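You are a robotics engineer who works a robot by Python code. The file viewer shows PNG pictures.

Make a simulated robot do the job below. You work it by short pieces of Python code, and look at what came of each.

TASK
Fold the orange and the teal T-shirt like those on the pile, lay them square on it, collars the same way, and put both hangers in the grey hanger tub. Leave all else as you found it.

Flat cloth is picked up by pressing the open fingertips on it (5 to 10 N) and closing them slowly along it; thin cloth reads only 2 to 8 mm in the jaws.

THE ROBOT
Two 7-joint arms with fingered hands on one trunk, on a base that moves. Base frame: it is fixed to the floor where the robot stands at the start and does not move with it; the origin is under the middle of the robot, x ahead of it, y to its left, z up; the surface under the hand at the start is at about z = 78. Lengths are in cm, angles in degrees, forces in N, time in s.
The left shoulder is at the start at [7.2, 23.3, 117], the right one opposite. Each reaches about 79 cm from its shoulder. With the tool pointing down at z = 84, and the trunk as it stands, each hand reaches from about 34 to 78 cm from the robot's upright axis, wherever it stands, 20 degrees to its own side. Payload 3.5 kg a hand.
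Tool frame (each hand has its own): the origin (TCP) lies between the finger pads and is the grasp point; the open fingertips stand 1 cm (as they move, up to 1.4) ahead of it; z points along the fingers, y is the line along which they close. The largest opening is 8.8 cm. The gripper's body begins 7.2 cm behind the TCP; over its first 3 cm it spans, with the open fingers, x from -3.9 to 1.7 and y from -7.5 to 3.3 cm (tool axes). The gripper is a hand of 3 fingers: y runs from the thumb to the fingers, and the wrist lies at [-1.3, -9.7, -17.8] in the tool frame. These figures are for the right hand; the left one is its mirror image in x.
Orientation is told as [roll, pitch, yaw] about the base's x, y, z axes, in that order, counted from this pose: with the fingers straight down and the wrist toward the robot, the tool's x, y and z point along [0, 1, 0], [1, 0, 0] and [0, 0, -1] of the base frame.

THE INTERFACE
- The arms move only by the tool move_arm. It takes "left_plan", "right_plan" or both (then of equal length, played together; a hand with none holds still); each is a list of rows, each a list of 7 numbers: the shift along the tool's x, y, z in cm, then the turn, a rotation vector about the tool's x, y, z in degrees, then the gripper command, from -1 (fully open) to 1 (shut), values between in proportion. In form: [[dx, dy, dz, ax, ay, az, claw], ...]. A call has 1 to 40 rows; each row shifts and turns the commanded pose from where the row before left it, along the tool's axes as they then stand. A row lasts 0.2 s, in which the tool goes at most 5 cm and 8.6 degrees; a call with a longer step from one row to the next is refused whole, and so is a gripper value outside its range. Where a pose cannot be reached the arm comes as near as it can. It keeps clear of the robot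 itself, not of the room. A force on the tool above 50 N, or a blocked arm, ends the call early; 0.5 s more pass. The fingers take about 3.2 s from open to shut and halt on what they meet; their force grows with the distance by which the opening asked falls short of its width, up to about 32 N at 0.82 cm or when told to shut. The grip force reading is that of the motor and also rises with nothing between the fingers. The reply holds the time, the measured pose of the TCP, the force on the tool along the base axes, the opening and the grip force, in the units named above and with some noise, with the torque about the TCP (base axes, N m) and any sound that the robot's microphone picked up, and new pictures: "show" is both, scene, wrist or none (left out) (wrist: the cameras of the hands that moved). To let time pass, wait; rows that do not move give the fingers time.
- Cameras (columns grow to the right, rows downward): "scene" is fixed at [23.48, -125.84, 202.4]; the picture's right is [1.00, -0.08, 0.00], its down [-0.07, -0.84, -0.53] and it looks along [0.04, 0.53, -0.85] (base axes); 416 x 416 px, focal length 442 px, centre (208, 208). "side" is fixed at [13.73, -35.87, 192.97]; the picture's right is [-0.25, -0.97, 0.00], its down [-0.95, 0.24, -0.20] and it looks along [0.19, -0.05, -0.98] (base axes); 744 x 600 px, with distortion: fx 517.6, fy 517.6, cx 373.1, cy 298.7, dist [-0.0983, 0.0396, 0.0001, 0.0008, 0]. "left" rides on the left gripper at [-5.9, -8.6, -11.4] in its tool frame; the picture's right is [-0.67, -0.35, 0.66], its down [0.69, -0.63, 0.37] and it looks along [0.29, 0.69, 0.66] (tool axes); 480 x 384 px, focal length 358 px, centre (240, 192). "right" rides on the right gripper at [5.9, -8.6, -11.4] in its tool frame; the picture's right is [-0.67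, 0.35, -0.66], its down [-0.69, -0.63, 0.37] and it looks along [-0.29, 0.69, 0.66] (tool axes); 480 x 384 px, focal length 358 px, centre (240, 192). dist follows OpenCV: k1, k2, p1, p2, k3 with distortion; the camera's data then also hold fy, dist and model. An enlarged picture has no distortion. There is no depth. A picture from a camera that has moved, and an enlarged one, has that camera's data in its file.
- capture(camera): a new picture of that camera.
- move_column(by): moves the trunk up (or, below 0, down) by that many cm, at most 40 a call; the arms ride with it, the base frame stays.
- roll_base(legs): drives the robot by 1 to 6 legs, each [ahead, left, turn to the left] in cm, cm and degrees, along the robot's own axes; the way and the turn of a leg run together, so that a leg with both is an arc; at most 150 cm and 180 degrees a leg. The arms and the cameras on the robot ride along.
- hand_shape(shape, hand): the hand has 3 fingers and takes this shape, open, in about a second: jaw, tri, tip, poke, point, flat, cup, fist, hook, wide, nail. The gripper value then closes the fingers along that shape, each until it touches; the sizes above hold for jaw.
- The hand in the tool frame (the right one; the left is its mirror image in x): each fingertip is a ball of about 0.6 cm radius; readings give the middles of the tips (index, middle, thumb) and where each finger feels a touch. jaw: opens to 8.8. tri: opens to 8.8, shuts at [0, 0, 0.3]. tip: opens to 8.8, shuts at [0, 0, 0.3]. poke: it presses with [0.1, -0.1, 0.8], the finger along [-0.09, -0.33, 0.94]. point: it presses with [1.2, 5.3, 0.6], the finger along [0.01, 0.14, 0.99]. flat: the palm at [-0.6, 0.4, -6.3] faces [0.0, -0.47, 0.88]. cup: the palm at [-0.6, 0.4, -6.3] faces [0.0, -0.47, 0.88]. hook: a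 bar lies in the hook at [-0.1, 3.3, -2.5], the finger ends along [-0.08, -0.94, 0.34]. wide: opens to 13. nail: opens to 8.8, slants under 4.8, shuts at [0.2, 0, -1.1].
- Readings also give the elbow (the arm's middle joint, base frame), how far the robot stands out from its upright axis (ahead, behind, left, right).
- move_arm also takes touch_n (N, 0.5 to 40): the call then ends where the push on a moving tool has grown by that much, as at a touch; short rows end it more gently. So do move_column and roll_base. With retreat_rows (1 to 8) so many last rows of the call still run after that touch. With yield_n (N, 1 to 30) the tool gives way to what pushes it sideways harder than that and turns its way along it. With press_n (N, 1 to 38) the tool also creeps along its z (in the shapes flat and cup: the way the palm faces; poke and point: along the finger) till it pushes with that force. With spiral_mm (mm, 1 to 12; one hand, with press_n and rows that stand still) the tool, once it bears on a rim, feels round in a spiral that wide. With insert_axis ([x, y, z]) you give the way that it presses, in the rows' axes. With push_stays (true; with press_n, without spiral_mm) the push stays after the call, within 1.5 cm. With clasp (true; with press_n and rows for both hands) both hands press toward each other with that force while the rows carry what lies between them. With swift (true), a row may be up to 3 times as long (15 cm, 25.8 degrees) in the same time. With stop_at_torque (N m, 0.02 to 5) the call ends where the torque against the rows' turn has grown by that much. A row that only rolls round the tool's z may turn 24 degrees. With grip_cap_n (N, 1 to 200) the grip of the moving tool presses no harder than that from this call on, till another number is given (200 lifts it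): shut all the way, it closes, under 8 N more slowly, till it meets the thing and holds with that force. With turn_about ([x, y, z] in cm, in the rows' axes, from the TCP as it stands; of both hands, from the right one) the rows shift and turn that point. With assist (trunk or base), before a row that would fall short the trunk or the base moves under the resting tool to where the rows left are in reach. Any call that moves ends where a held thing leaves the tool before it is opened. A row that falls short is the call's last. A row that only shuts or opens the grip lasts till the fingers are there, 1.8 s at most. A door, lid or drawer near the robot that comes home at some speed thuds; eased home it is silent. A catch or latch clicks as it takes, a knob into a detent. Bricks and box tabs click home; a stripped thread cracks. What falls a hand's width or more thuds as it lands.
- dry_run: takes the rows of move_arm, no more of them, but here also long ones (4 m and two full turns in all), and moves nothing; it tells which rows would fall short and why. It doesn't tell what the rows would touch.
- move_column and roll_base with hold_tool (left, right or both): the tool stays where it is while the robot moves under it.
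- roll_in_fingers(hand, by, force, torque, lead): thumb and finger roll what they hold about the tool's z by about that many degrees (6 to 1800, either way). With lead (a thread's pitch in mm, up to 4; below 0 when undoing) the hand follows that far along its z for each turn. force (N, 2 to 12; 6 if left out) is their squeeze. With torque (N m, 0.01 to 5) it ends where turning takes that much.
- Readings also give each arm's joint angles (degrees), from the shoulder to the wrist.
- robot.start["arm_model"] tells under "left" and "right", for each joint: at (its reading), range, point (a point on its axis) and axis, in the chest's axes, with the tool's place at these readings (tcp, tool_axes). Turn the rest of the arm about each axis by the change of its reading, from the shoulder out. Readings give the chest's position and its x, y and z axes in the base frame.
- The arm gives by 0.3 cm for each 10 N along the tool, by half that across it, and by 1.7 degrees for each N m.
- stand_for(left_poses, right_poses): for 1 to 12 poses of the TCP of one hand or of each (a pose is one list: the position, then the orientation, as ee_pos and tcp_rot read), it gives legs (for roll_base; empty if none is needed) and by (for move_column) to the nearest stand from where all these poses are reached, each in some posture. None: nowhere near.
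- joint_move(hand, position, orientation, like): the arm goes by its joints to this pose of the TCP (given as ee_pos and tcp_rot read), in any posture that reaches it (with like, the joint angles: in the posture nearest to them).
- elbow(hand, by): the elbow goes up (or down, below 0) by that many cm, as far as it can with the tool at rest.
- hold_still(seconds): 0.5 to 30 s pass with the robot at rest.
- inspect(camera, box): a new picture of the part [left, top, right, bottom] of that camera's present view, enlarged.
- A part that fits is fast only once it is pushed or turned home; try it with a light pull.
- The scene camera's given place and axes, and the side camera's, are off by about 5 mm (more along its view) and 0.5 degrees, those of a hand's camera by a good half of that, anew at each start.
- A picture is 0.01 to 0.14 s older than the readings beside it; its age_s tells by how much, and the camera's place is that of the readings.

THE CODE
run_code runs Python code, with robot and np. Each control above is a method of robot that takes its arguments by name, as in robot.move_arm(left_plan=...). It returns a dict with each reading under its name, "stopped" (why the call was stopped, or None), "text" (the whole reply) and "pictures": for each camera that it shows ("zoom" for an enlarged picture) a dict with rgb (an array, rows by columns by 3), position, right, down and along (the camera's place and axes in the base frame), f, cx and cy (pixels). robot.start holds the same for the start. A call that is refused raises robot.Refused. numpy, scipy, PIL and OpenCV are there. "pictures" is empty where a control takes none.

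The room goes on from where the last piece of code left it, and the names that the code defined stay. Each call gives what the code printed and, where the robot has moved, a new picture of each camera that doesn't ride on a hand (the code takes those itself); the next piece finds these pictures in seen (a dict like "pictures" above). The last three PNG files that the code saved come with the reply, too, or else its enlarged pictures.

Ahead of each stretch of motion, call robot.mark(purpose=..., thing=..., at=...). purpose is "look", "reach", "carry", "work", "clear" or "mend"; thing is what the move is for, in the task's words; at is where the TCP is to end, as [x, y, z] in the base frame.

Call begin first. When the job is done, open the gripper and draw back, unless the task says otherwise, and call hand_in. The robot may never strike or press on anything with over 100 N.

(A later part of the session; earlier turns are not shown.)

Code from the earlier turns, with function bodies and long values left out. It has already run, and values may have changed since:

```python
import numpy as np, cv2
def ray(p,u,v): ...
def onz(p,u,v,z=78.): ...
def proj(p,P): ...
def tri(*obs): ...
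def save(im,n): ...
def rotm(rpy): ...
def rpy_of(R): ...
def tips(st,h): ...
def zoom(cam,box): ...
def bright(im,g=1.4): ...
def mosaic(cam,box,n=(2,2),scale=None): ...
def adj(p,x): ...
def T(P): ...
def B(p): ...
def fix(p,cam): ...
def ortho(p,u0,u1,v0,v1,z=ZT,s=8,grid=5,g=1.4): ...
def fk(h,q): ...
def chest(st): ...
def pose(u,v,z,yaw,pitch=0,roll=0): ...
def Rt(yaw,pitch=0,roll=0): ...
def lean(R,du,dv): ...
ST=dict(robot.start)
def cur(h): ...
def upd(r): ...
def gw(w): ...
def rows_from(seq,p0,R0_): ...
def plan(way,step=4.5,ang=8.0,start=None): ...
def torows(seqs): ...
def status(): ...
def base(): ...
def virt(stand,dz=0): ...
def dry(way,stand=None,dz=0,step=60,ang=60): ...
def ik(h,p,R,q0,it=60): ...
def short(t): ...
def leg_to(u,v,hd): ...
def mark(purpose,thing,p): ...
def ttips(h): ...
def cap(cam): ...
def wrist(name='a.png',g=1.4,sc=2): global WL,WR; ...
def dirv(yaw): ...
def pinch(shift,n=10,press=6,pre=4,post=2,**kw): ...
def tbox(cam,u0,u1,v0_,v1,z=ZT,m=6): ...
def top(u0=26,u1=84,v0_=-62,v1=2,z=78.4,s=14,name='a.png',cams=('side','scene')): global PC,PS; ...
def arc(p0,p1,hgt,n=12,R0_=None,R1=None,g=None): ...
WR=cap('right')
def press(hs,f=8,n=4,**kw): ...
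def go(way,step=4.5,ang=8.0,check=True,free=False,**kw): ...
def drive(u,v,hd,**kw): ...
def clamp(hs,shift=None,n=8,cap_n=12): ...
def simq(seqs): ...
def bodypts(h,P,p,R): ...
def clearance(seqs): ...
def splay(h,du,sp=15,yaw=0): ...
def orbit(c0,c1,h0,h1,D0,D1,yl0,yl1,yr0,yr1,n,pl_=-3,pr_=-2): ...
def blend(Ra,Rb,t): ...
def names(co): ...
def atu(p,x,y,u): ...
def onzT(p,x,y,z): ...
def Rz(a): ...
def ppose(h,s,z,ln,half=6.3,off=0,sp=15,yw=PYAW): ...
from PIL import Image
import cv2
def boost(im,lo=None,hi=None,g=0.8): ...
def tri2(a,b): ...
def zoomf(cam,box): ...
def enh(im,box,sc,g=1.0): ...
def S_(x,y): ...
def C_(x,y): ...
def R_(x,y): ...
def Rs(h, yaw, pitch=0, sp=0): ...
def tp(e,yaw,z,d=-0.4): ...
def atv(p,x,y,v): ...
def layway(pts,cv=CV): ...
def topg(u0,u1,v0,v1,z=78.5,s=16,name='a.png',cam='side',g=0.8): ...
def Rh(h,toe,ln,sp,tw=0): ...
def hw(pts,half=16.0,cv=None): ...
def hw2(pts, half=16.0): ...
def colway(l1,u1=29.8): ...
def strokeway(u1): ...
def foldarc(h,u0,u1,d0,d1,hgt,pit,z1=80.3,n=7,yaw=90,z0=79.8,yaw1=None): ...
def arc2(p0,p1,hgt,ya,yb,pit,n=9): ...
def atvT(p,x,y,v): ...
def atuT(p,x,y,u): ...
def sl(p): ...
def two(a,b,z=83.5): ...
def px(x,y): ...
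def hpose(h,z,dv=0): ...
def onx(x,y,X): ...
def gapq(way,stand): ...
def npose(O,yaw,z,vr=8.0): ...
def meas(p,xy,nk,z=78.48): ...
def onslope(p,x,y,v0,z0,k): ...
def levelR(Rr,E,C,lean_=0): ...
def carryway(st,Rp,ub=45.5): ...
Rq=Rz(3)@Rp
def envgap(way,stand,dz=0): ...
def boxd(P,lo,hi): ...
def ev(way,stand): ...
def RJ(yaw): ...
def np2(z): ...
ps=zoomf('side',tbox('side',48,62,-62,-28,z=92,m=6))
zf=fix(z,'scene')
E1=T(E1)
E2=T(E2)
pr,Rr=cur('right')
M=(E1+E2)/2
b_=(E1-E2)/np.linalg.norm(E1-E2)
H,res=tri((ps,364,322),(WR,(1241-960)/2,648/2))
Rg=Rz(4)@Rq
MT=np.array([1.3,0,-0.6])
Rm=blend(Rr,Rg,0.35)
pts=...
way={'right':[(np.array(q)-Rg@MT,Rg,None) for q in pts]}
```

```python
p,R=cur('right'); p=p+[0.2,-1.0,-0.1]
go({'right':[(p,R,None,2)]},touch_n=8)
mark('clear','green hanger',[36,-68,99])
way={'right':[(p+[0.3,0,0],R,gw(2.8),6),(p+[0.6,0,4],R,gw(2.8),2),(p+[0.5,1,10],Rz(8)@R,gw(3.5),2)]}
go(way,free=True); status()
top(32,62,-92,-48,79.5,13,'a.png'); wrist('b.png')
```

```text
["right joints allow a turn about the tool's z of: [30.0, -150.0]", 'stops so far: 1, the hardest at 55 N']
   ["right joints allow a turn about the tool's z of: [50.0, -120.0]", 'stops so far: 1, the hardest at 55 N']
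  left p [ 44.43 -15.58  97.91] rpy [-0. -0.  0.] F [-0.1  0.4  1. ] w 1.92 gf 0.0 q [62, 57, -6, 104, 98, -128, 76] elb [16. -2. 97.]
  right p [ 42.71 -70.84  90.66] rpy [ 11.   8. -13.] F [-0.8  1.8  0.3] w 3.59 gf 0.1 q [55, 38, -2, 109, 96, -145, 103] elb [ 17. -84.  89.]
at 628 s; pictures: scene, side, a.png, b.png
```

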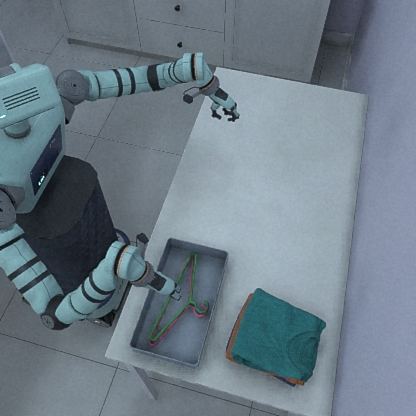

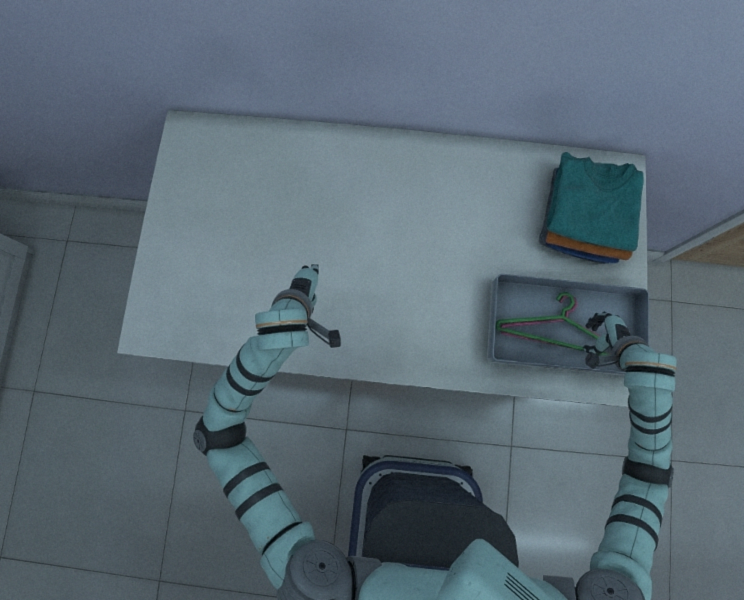

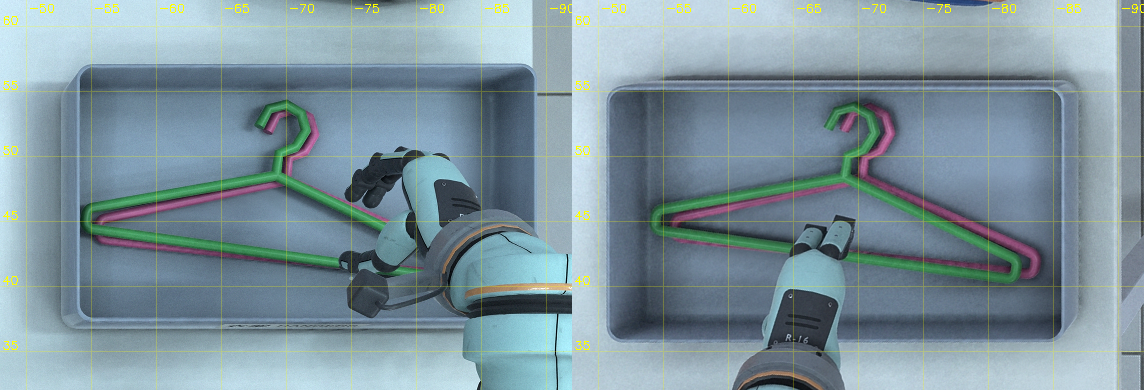

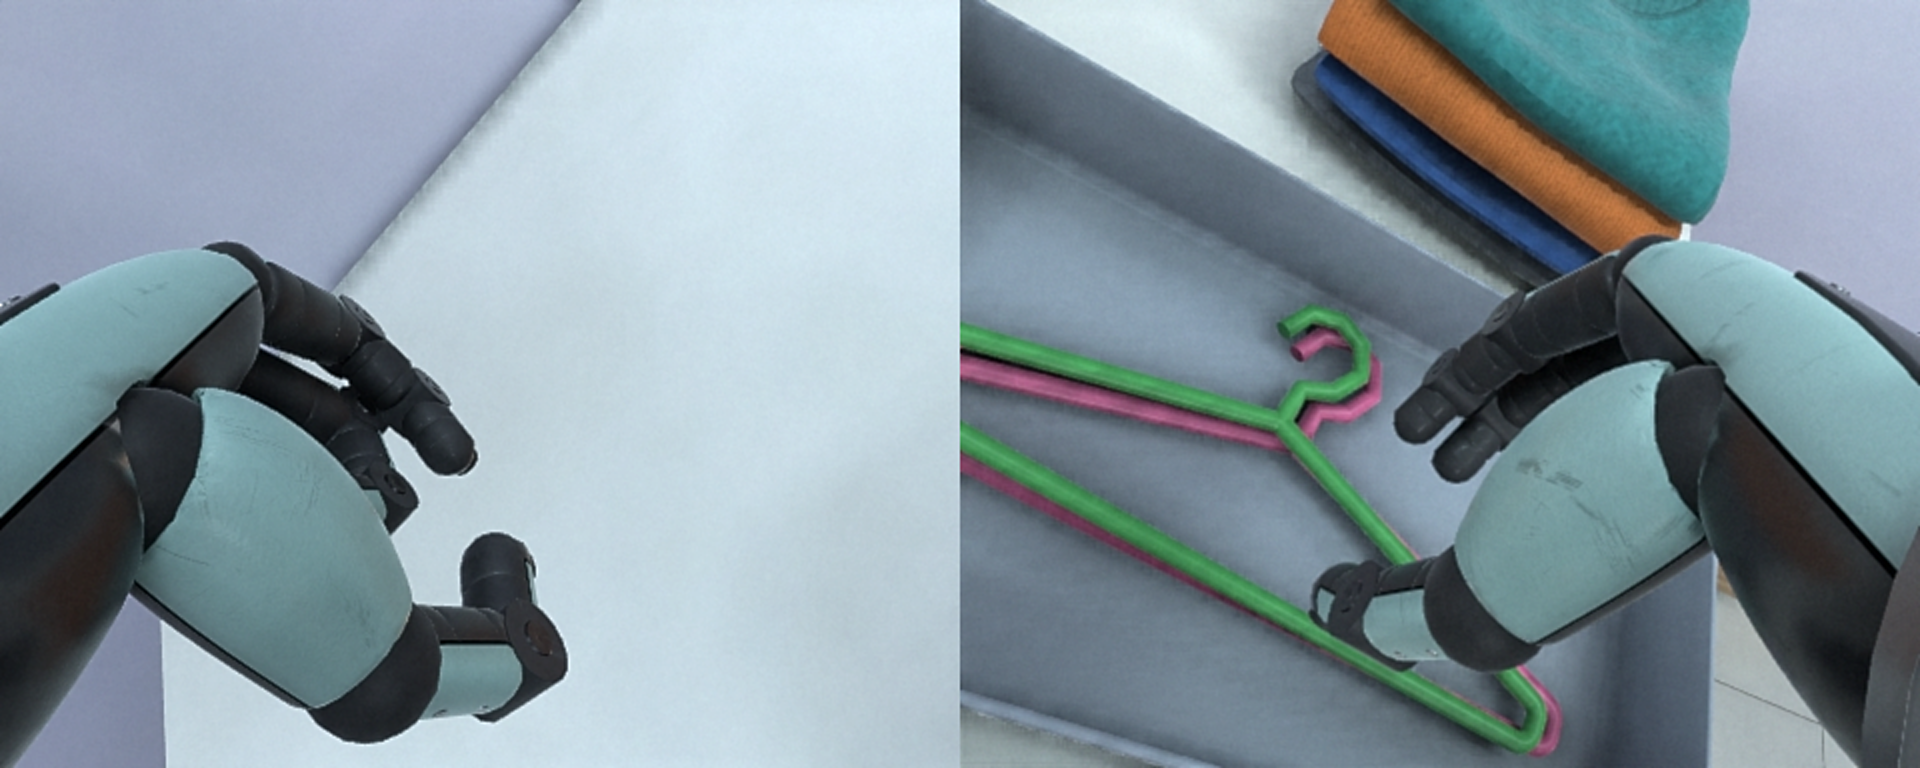

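```python
way={'right':[([40,-66,97],Rt(0,-8),gw(6),6),([35,-60,102],Rt(12,-25),-1.,6)],'left':[([41,-17,100],Rt(0,-8),gw(5.5),6),([36,-20,102],Rt(-8,-25),-1.,6)]}
gp=clearance(plan(way)); assert gp>3
go(way,free=True,grip_cap_n=200); status()
top(32,92,-92,-48,84.2,12,'a.png')
z=zoom('scene',tbox('scene',34,88,-88,-52,z=83,m=3)); save(cv2.resize(bright(z['rgb'],1.5),None,fx=2,fy=2,interpolation=cv2.INTER_CUBIC),'c.png')
wrist('b.png')
```

```text
arm gap min 28.4 at row 12/12; lowest link z 83.6; ik err 0.02 0.00 end q [  46.   54.   10.  138.   87. -119.   76.] [  61.   34.   -9.  140.   88. -148.   98.]
   ["left joints allow a turn about the tool's z of: [130.0, -50.0]", "right joints allow a turn about the tool's z of: [30.0, -150.0]", 'stops so far: 1, the hardest at 55 N']
  left p [ 36.01 -20.04 101.95] rpy [  0. -25.  -8.] F [-0.4 -0.8  1.2] w 8.25 gf 0.0 q [46, 55, 10, 138, 87, -119, 76] elb [12. -0. 92.]
  right p [ 34.97 -60.08 101.99] rpy [ -0. -25.  12.] F [-0.3  0.3  1.2] w 8.07 gf 0.1 q [65, 45, -15, 141, 88, -136, 101] elb [ 20. -85.  94.]
at 634 s; pictures: scene, side, a.png, c.png, b.png
```

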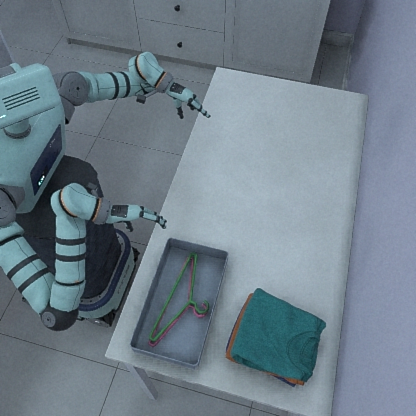

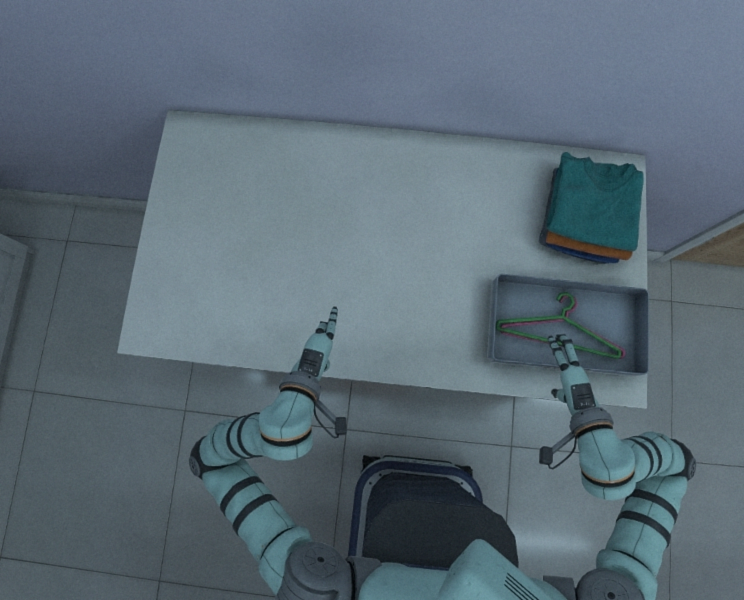

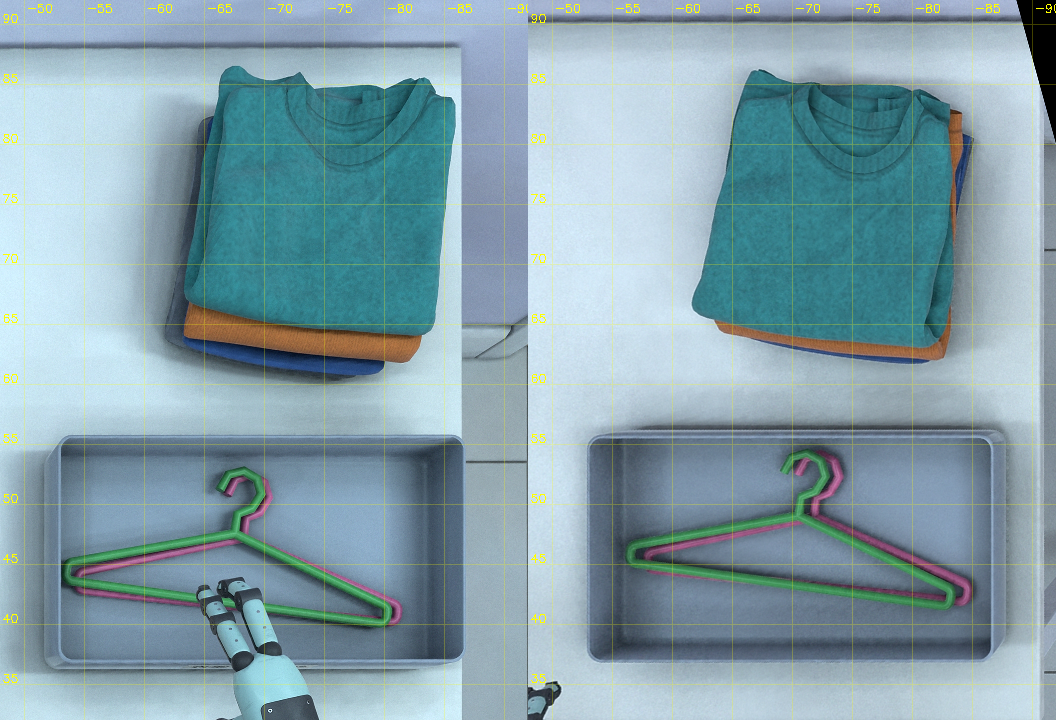

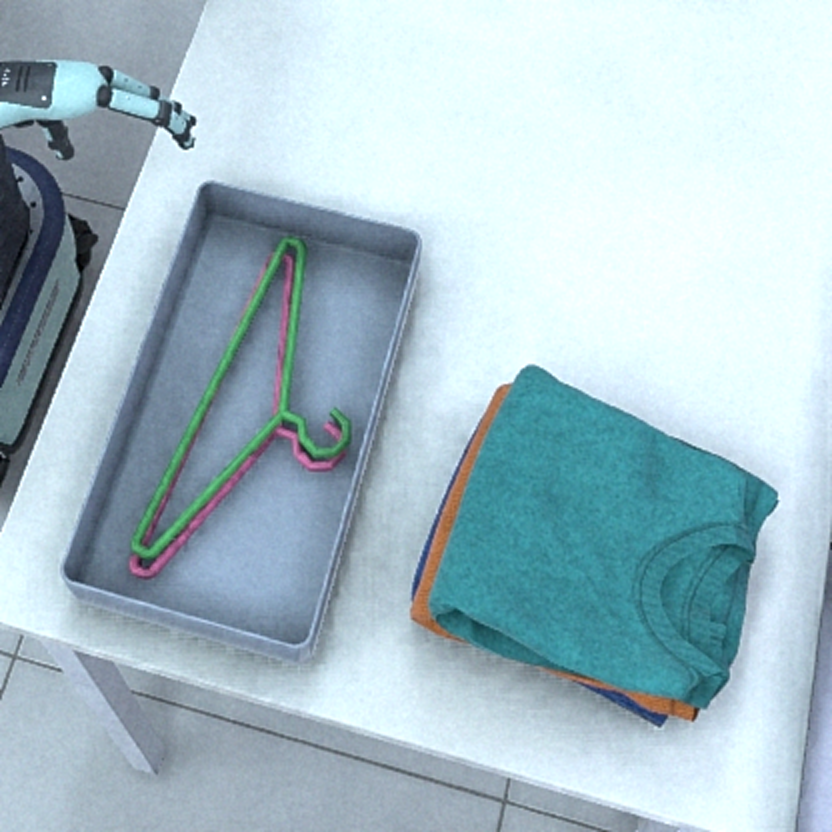

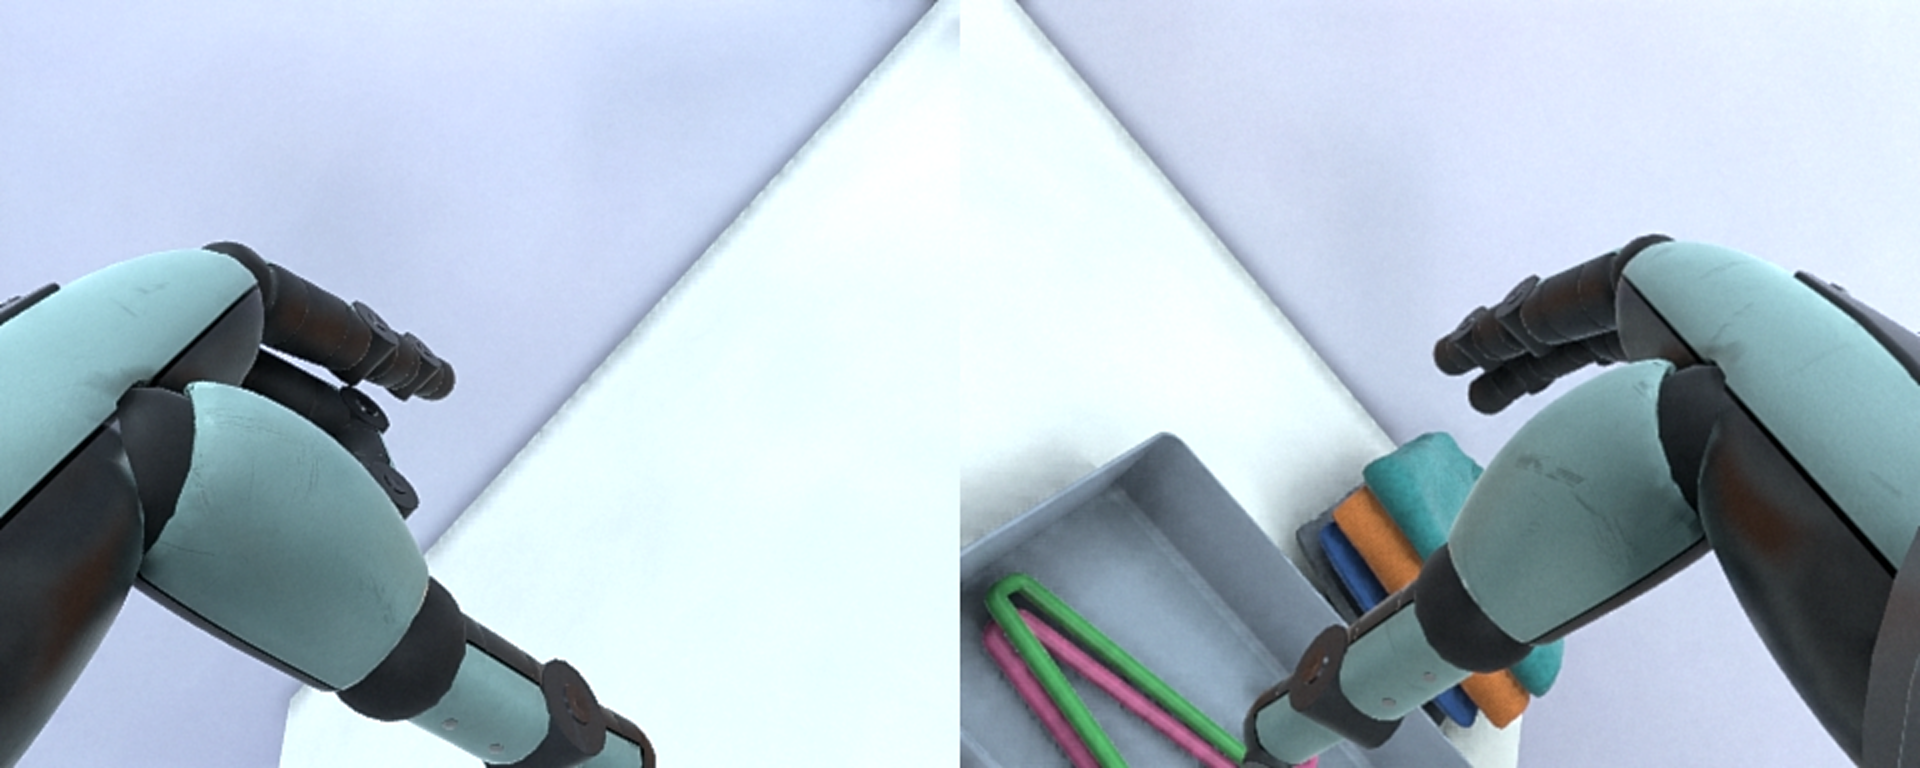

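```python
out=[]
for c in ('scene','side'):
    a=robot.start['pictures'][c]['rgb']; b=robot.capture(camera=c)['pictures'][c]['rgb']
    out.append(np.hstack([a,b]))
Image.fromarray(bright(out[0],1.3)).resize((1664,832)).save('a.png'); Image.fromarray(bright(out[1],1.3)).save('b.png')
```

```text
at 636 s; pictures: a.png, b.png
```

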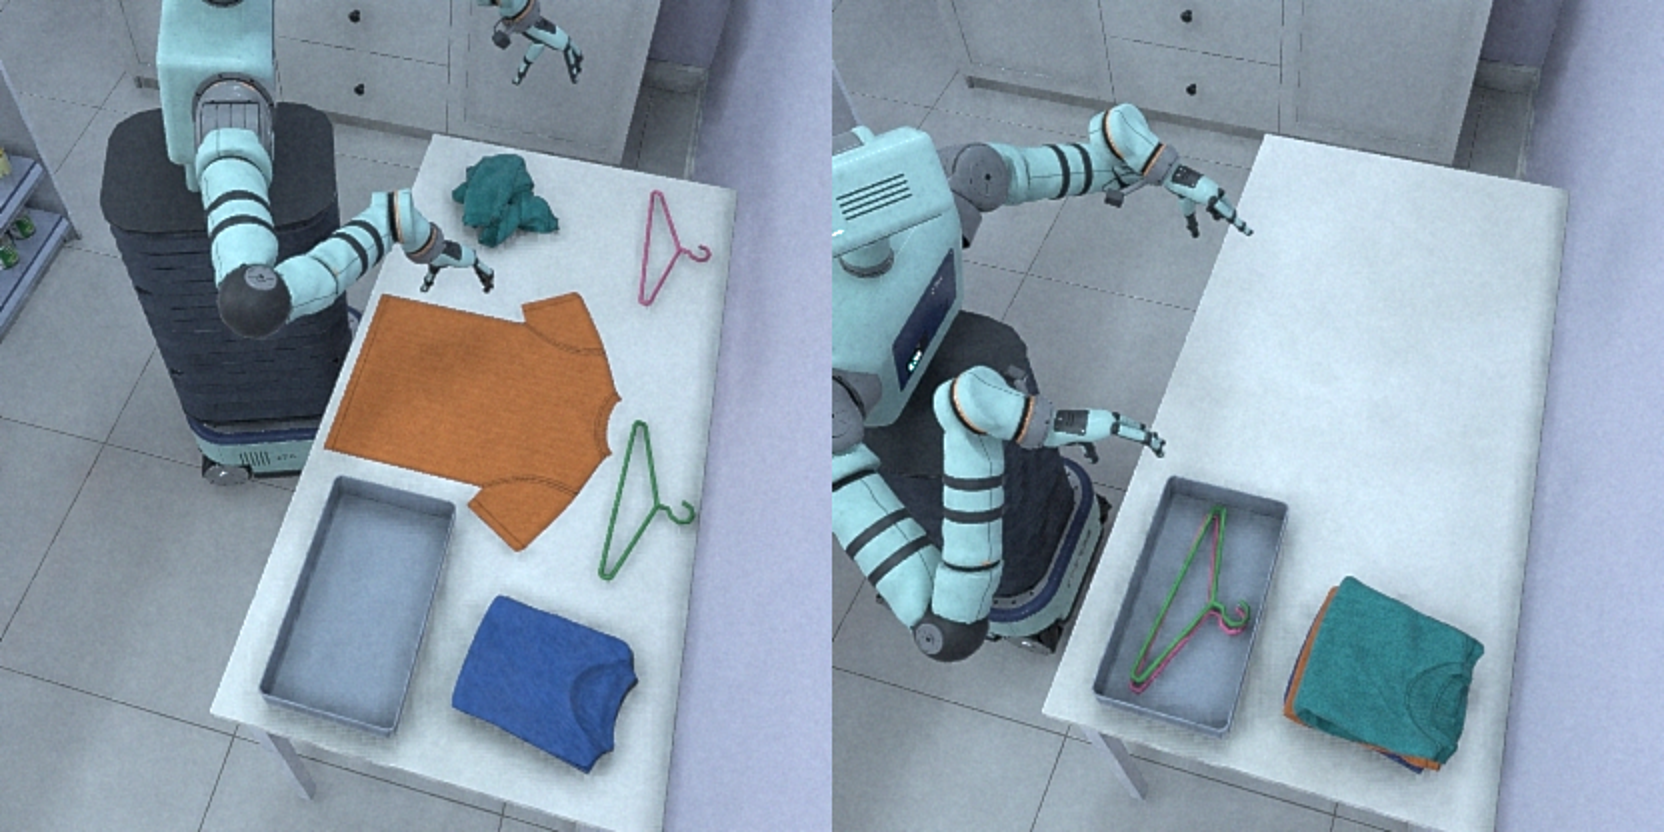

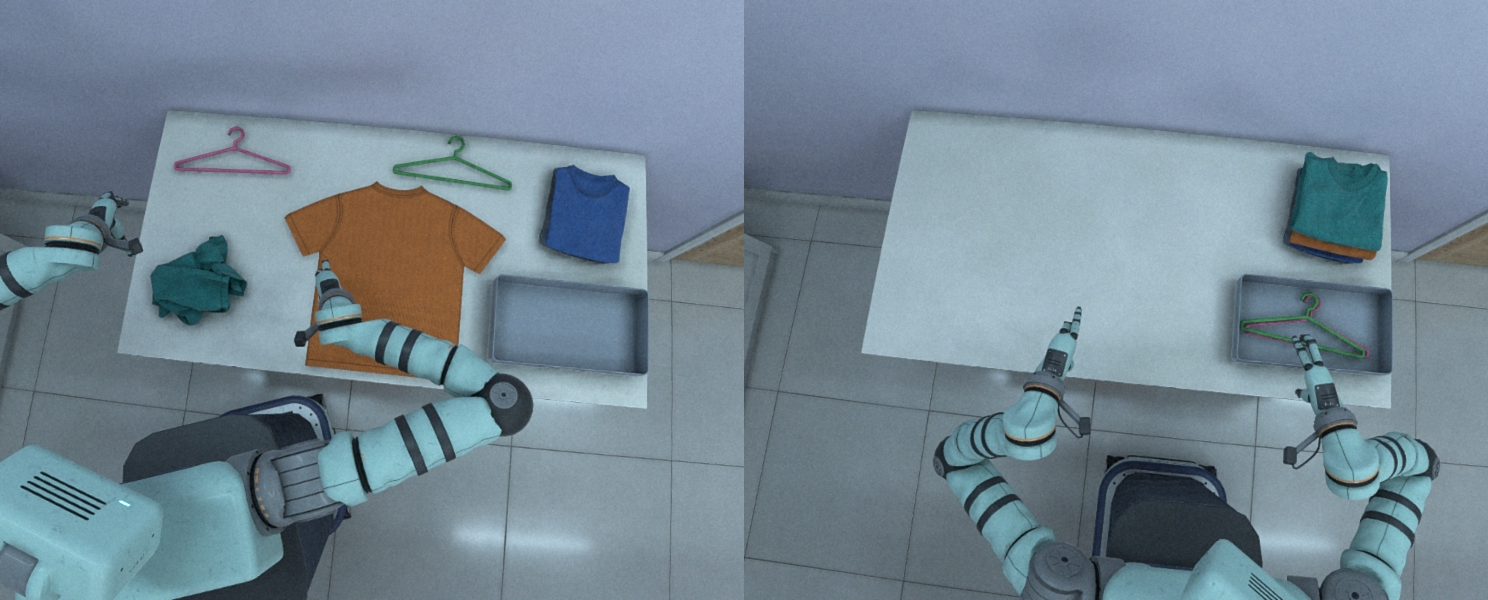

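Request:
hand_in()

```text
Handed in.
```

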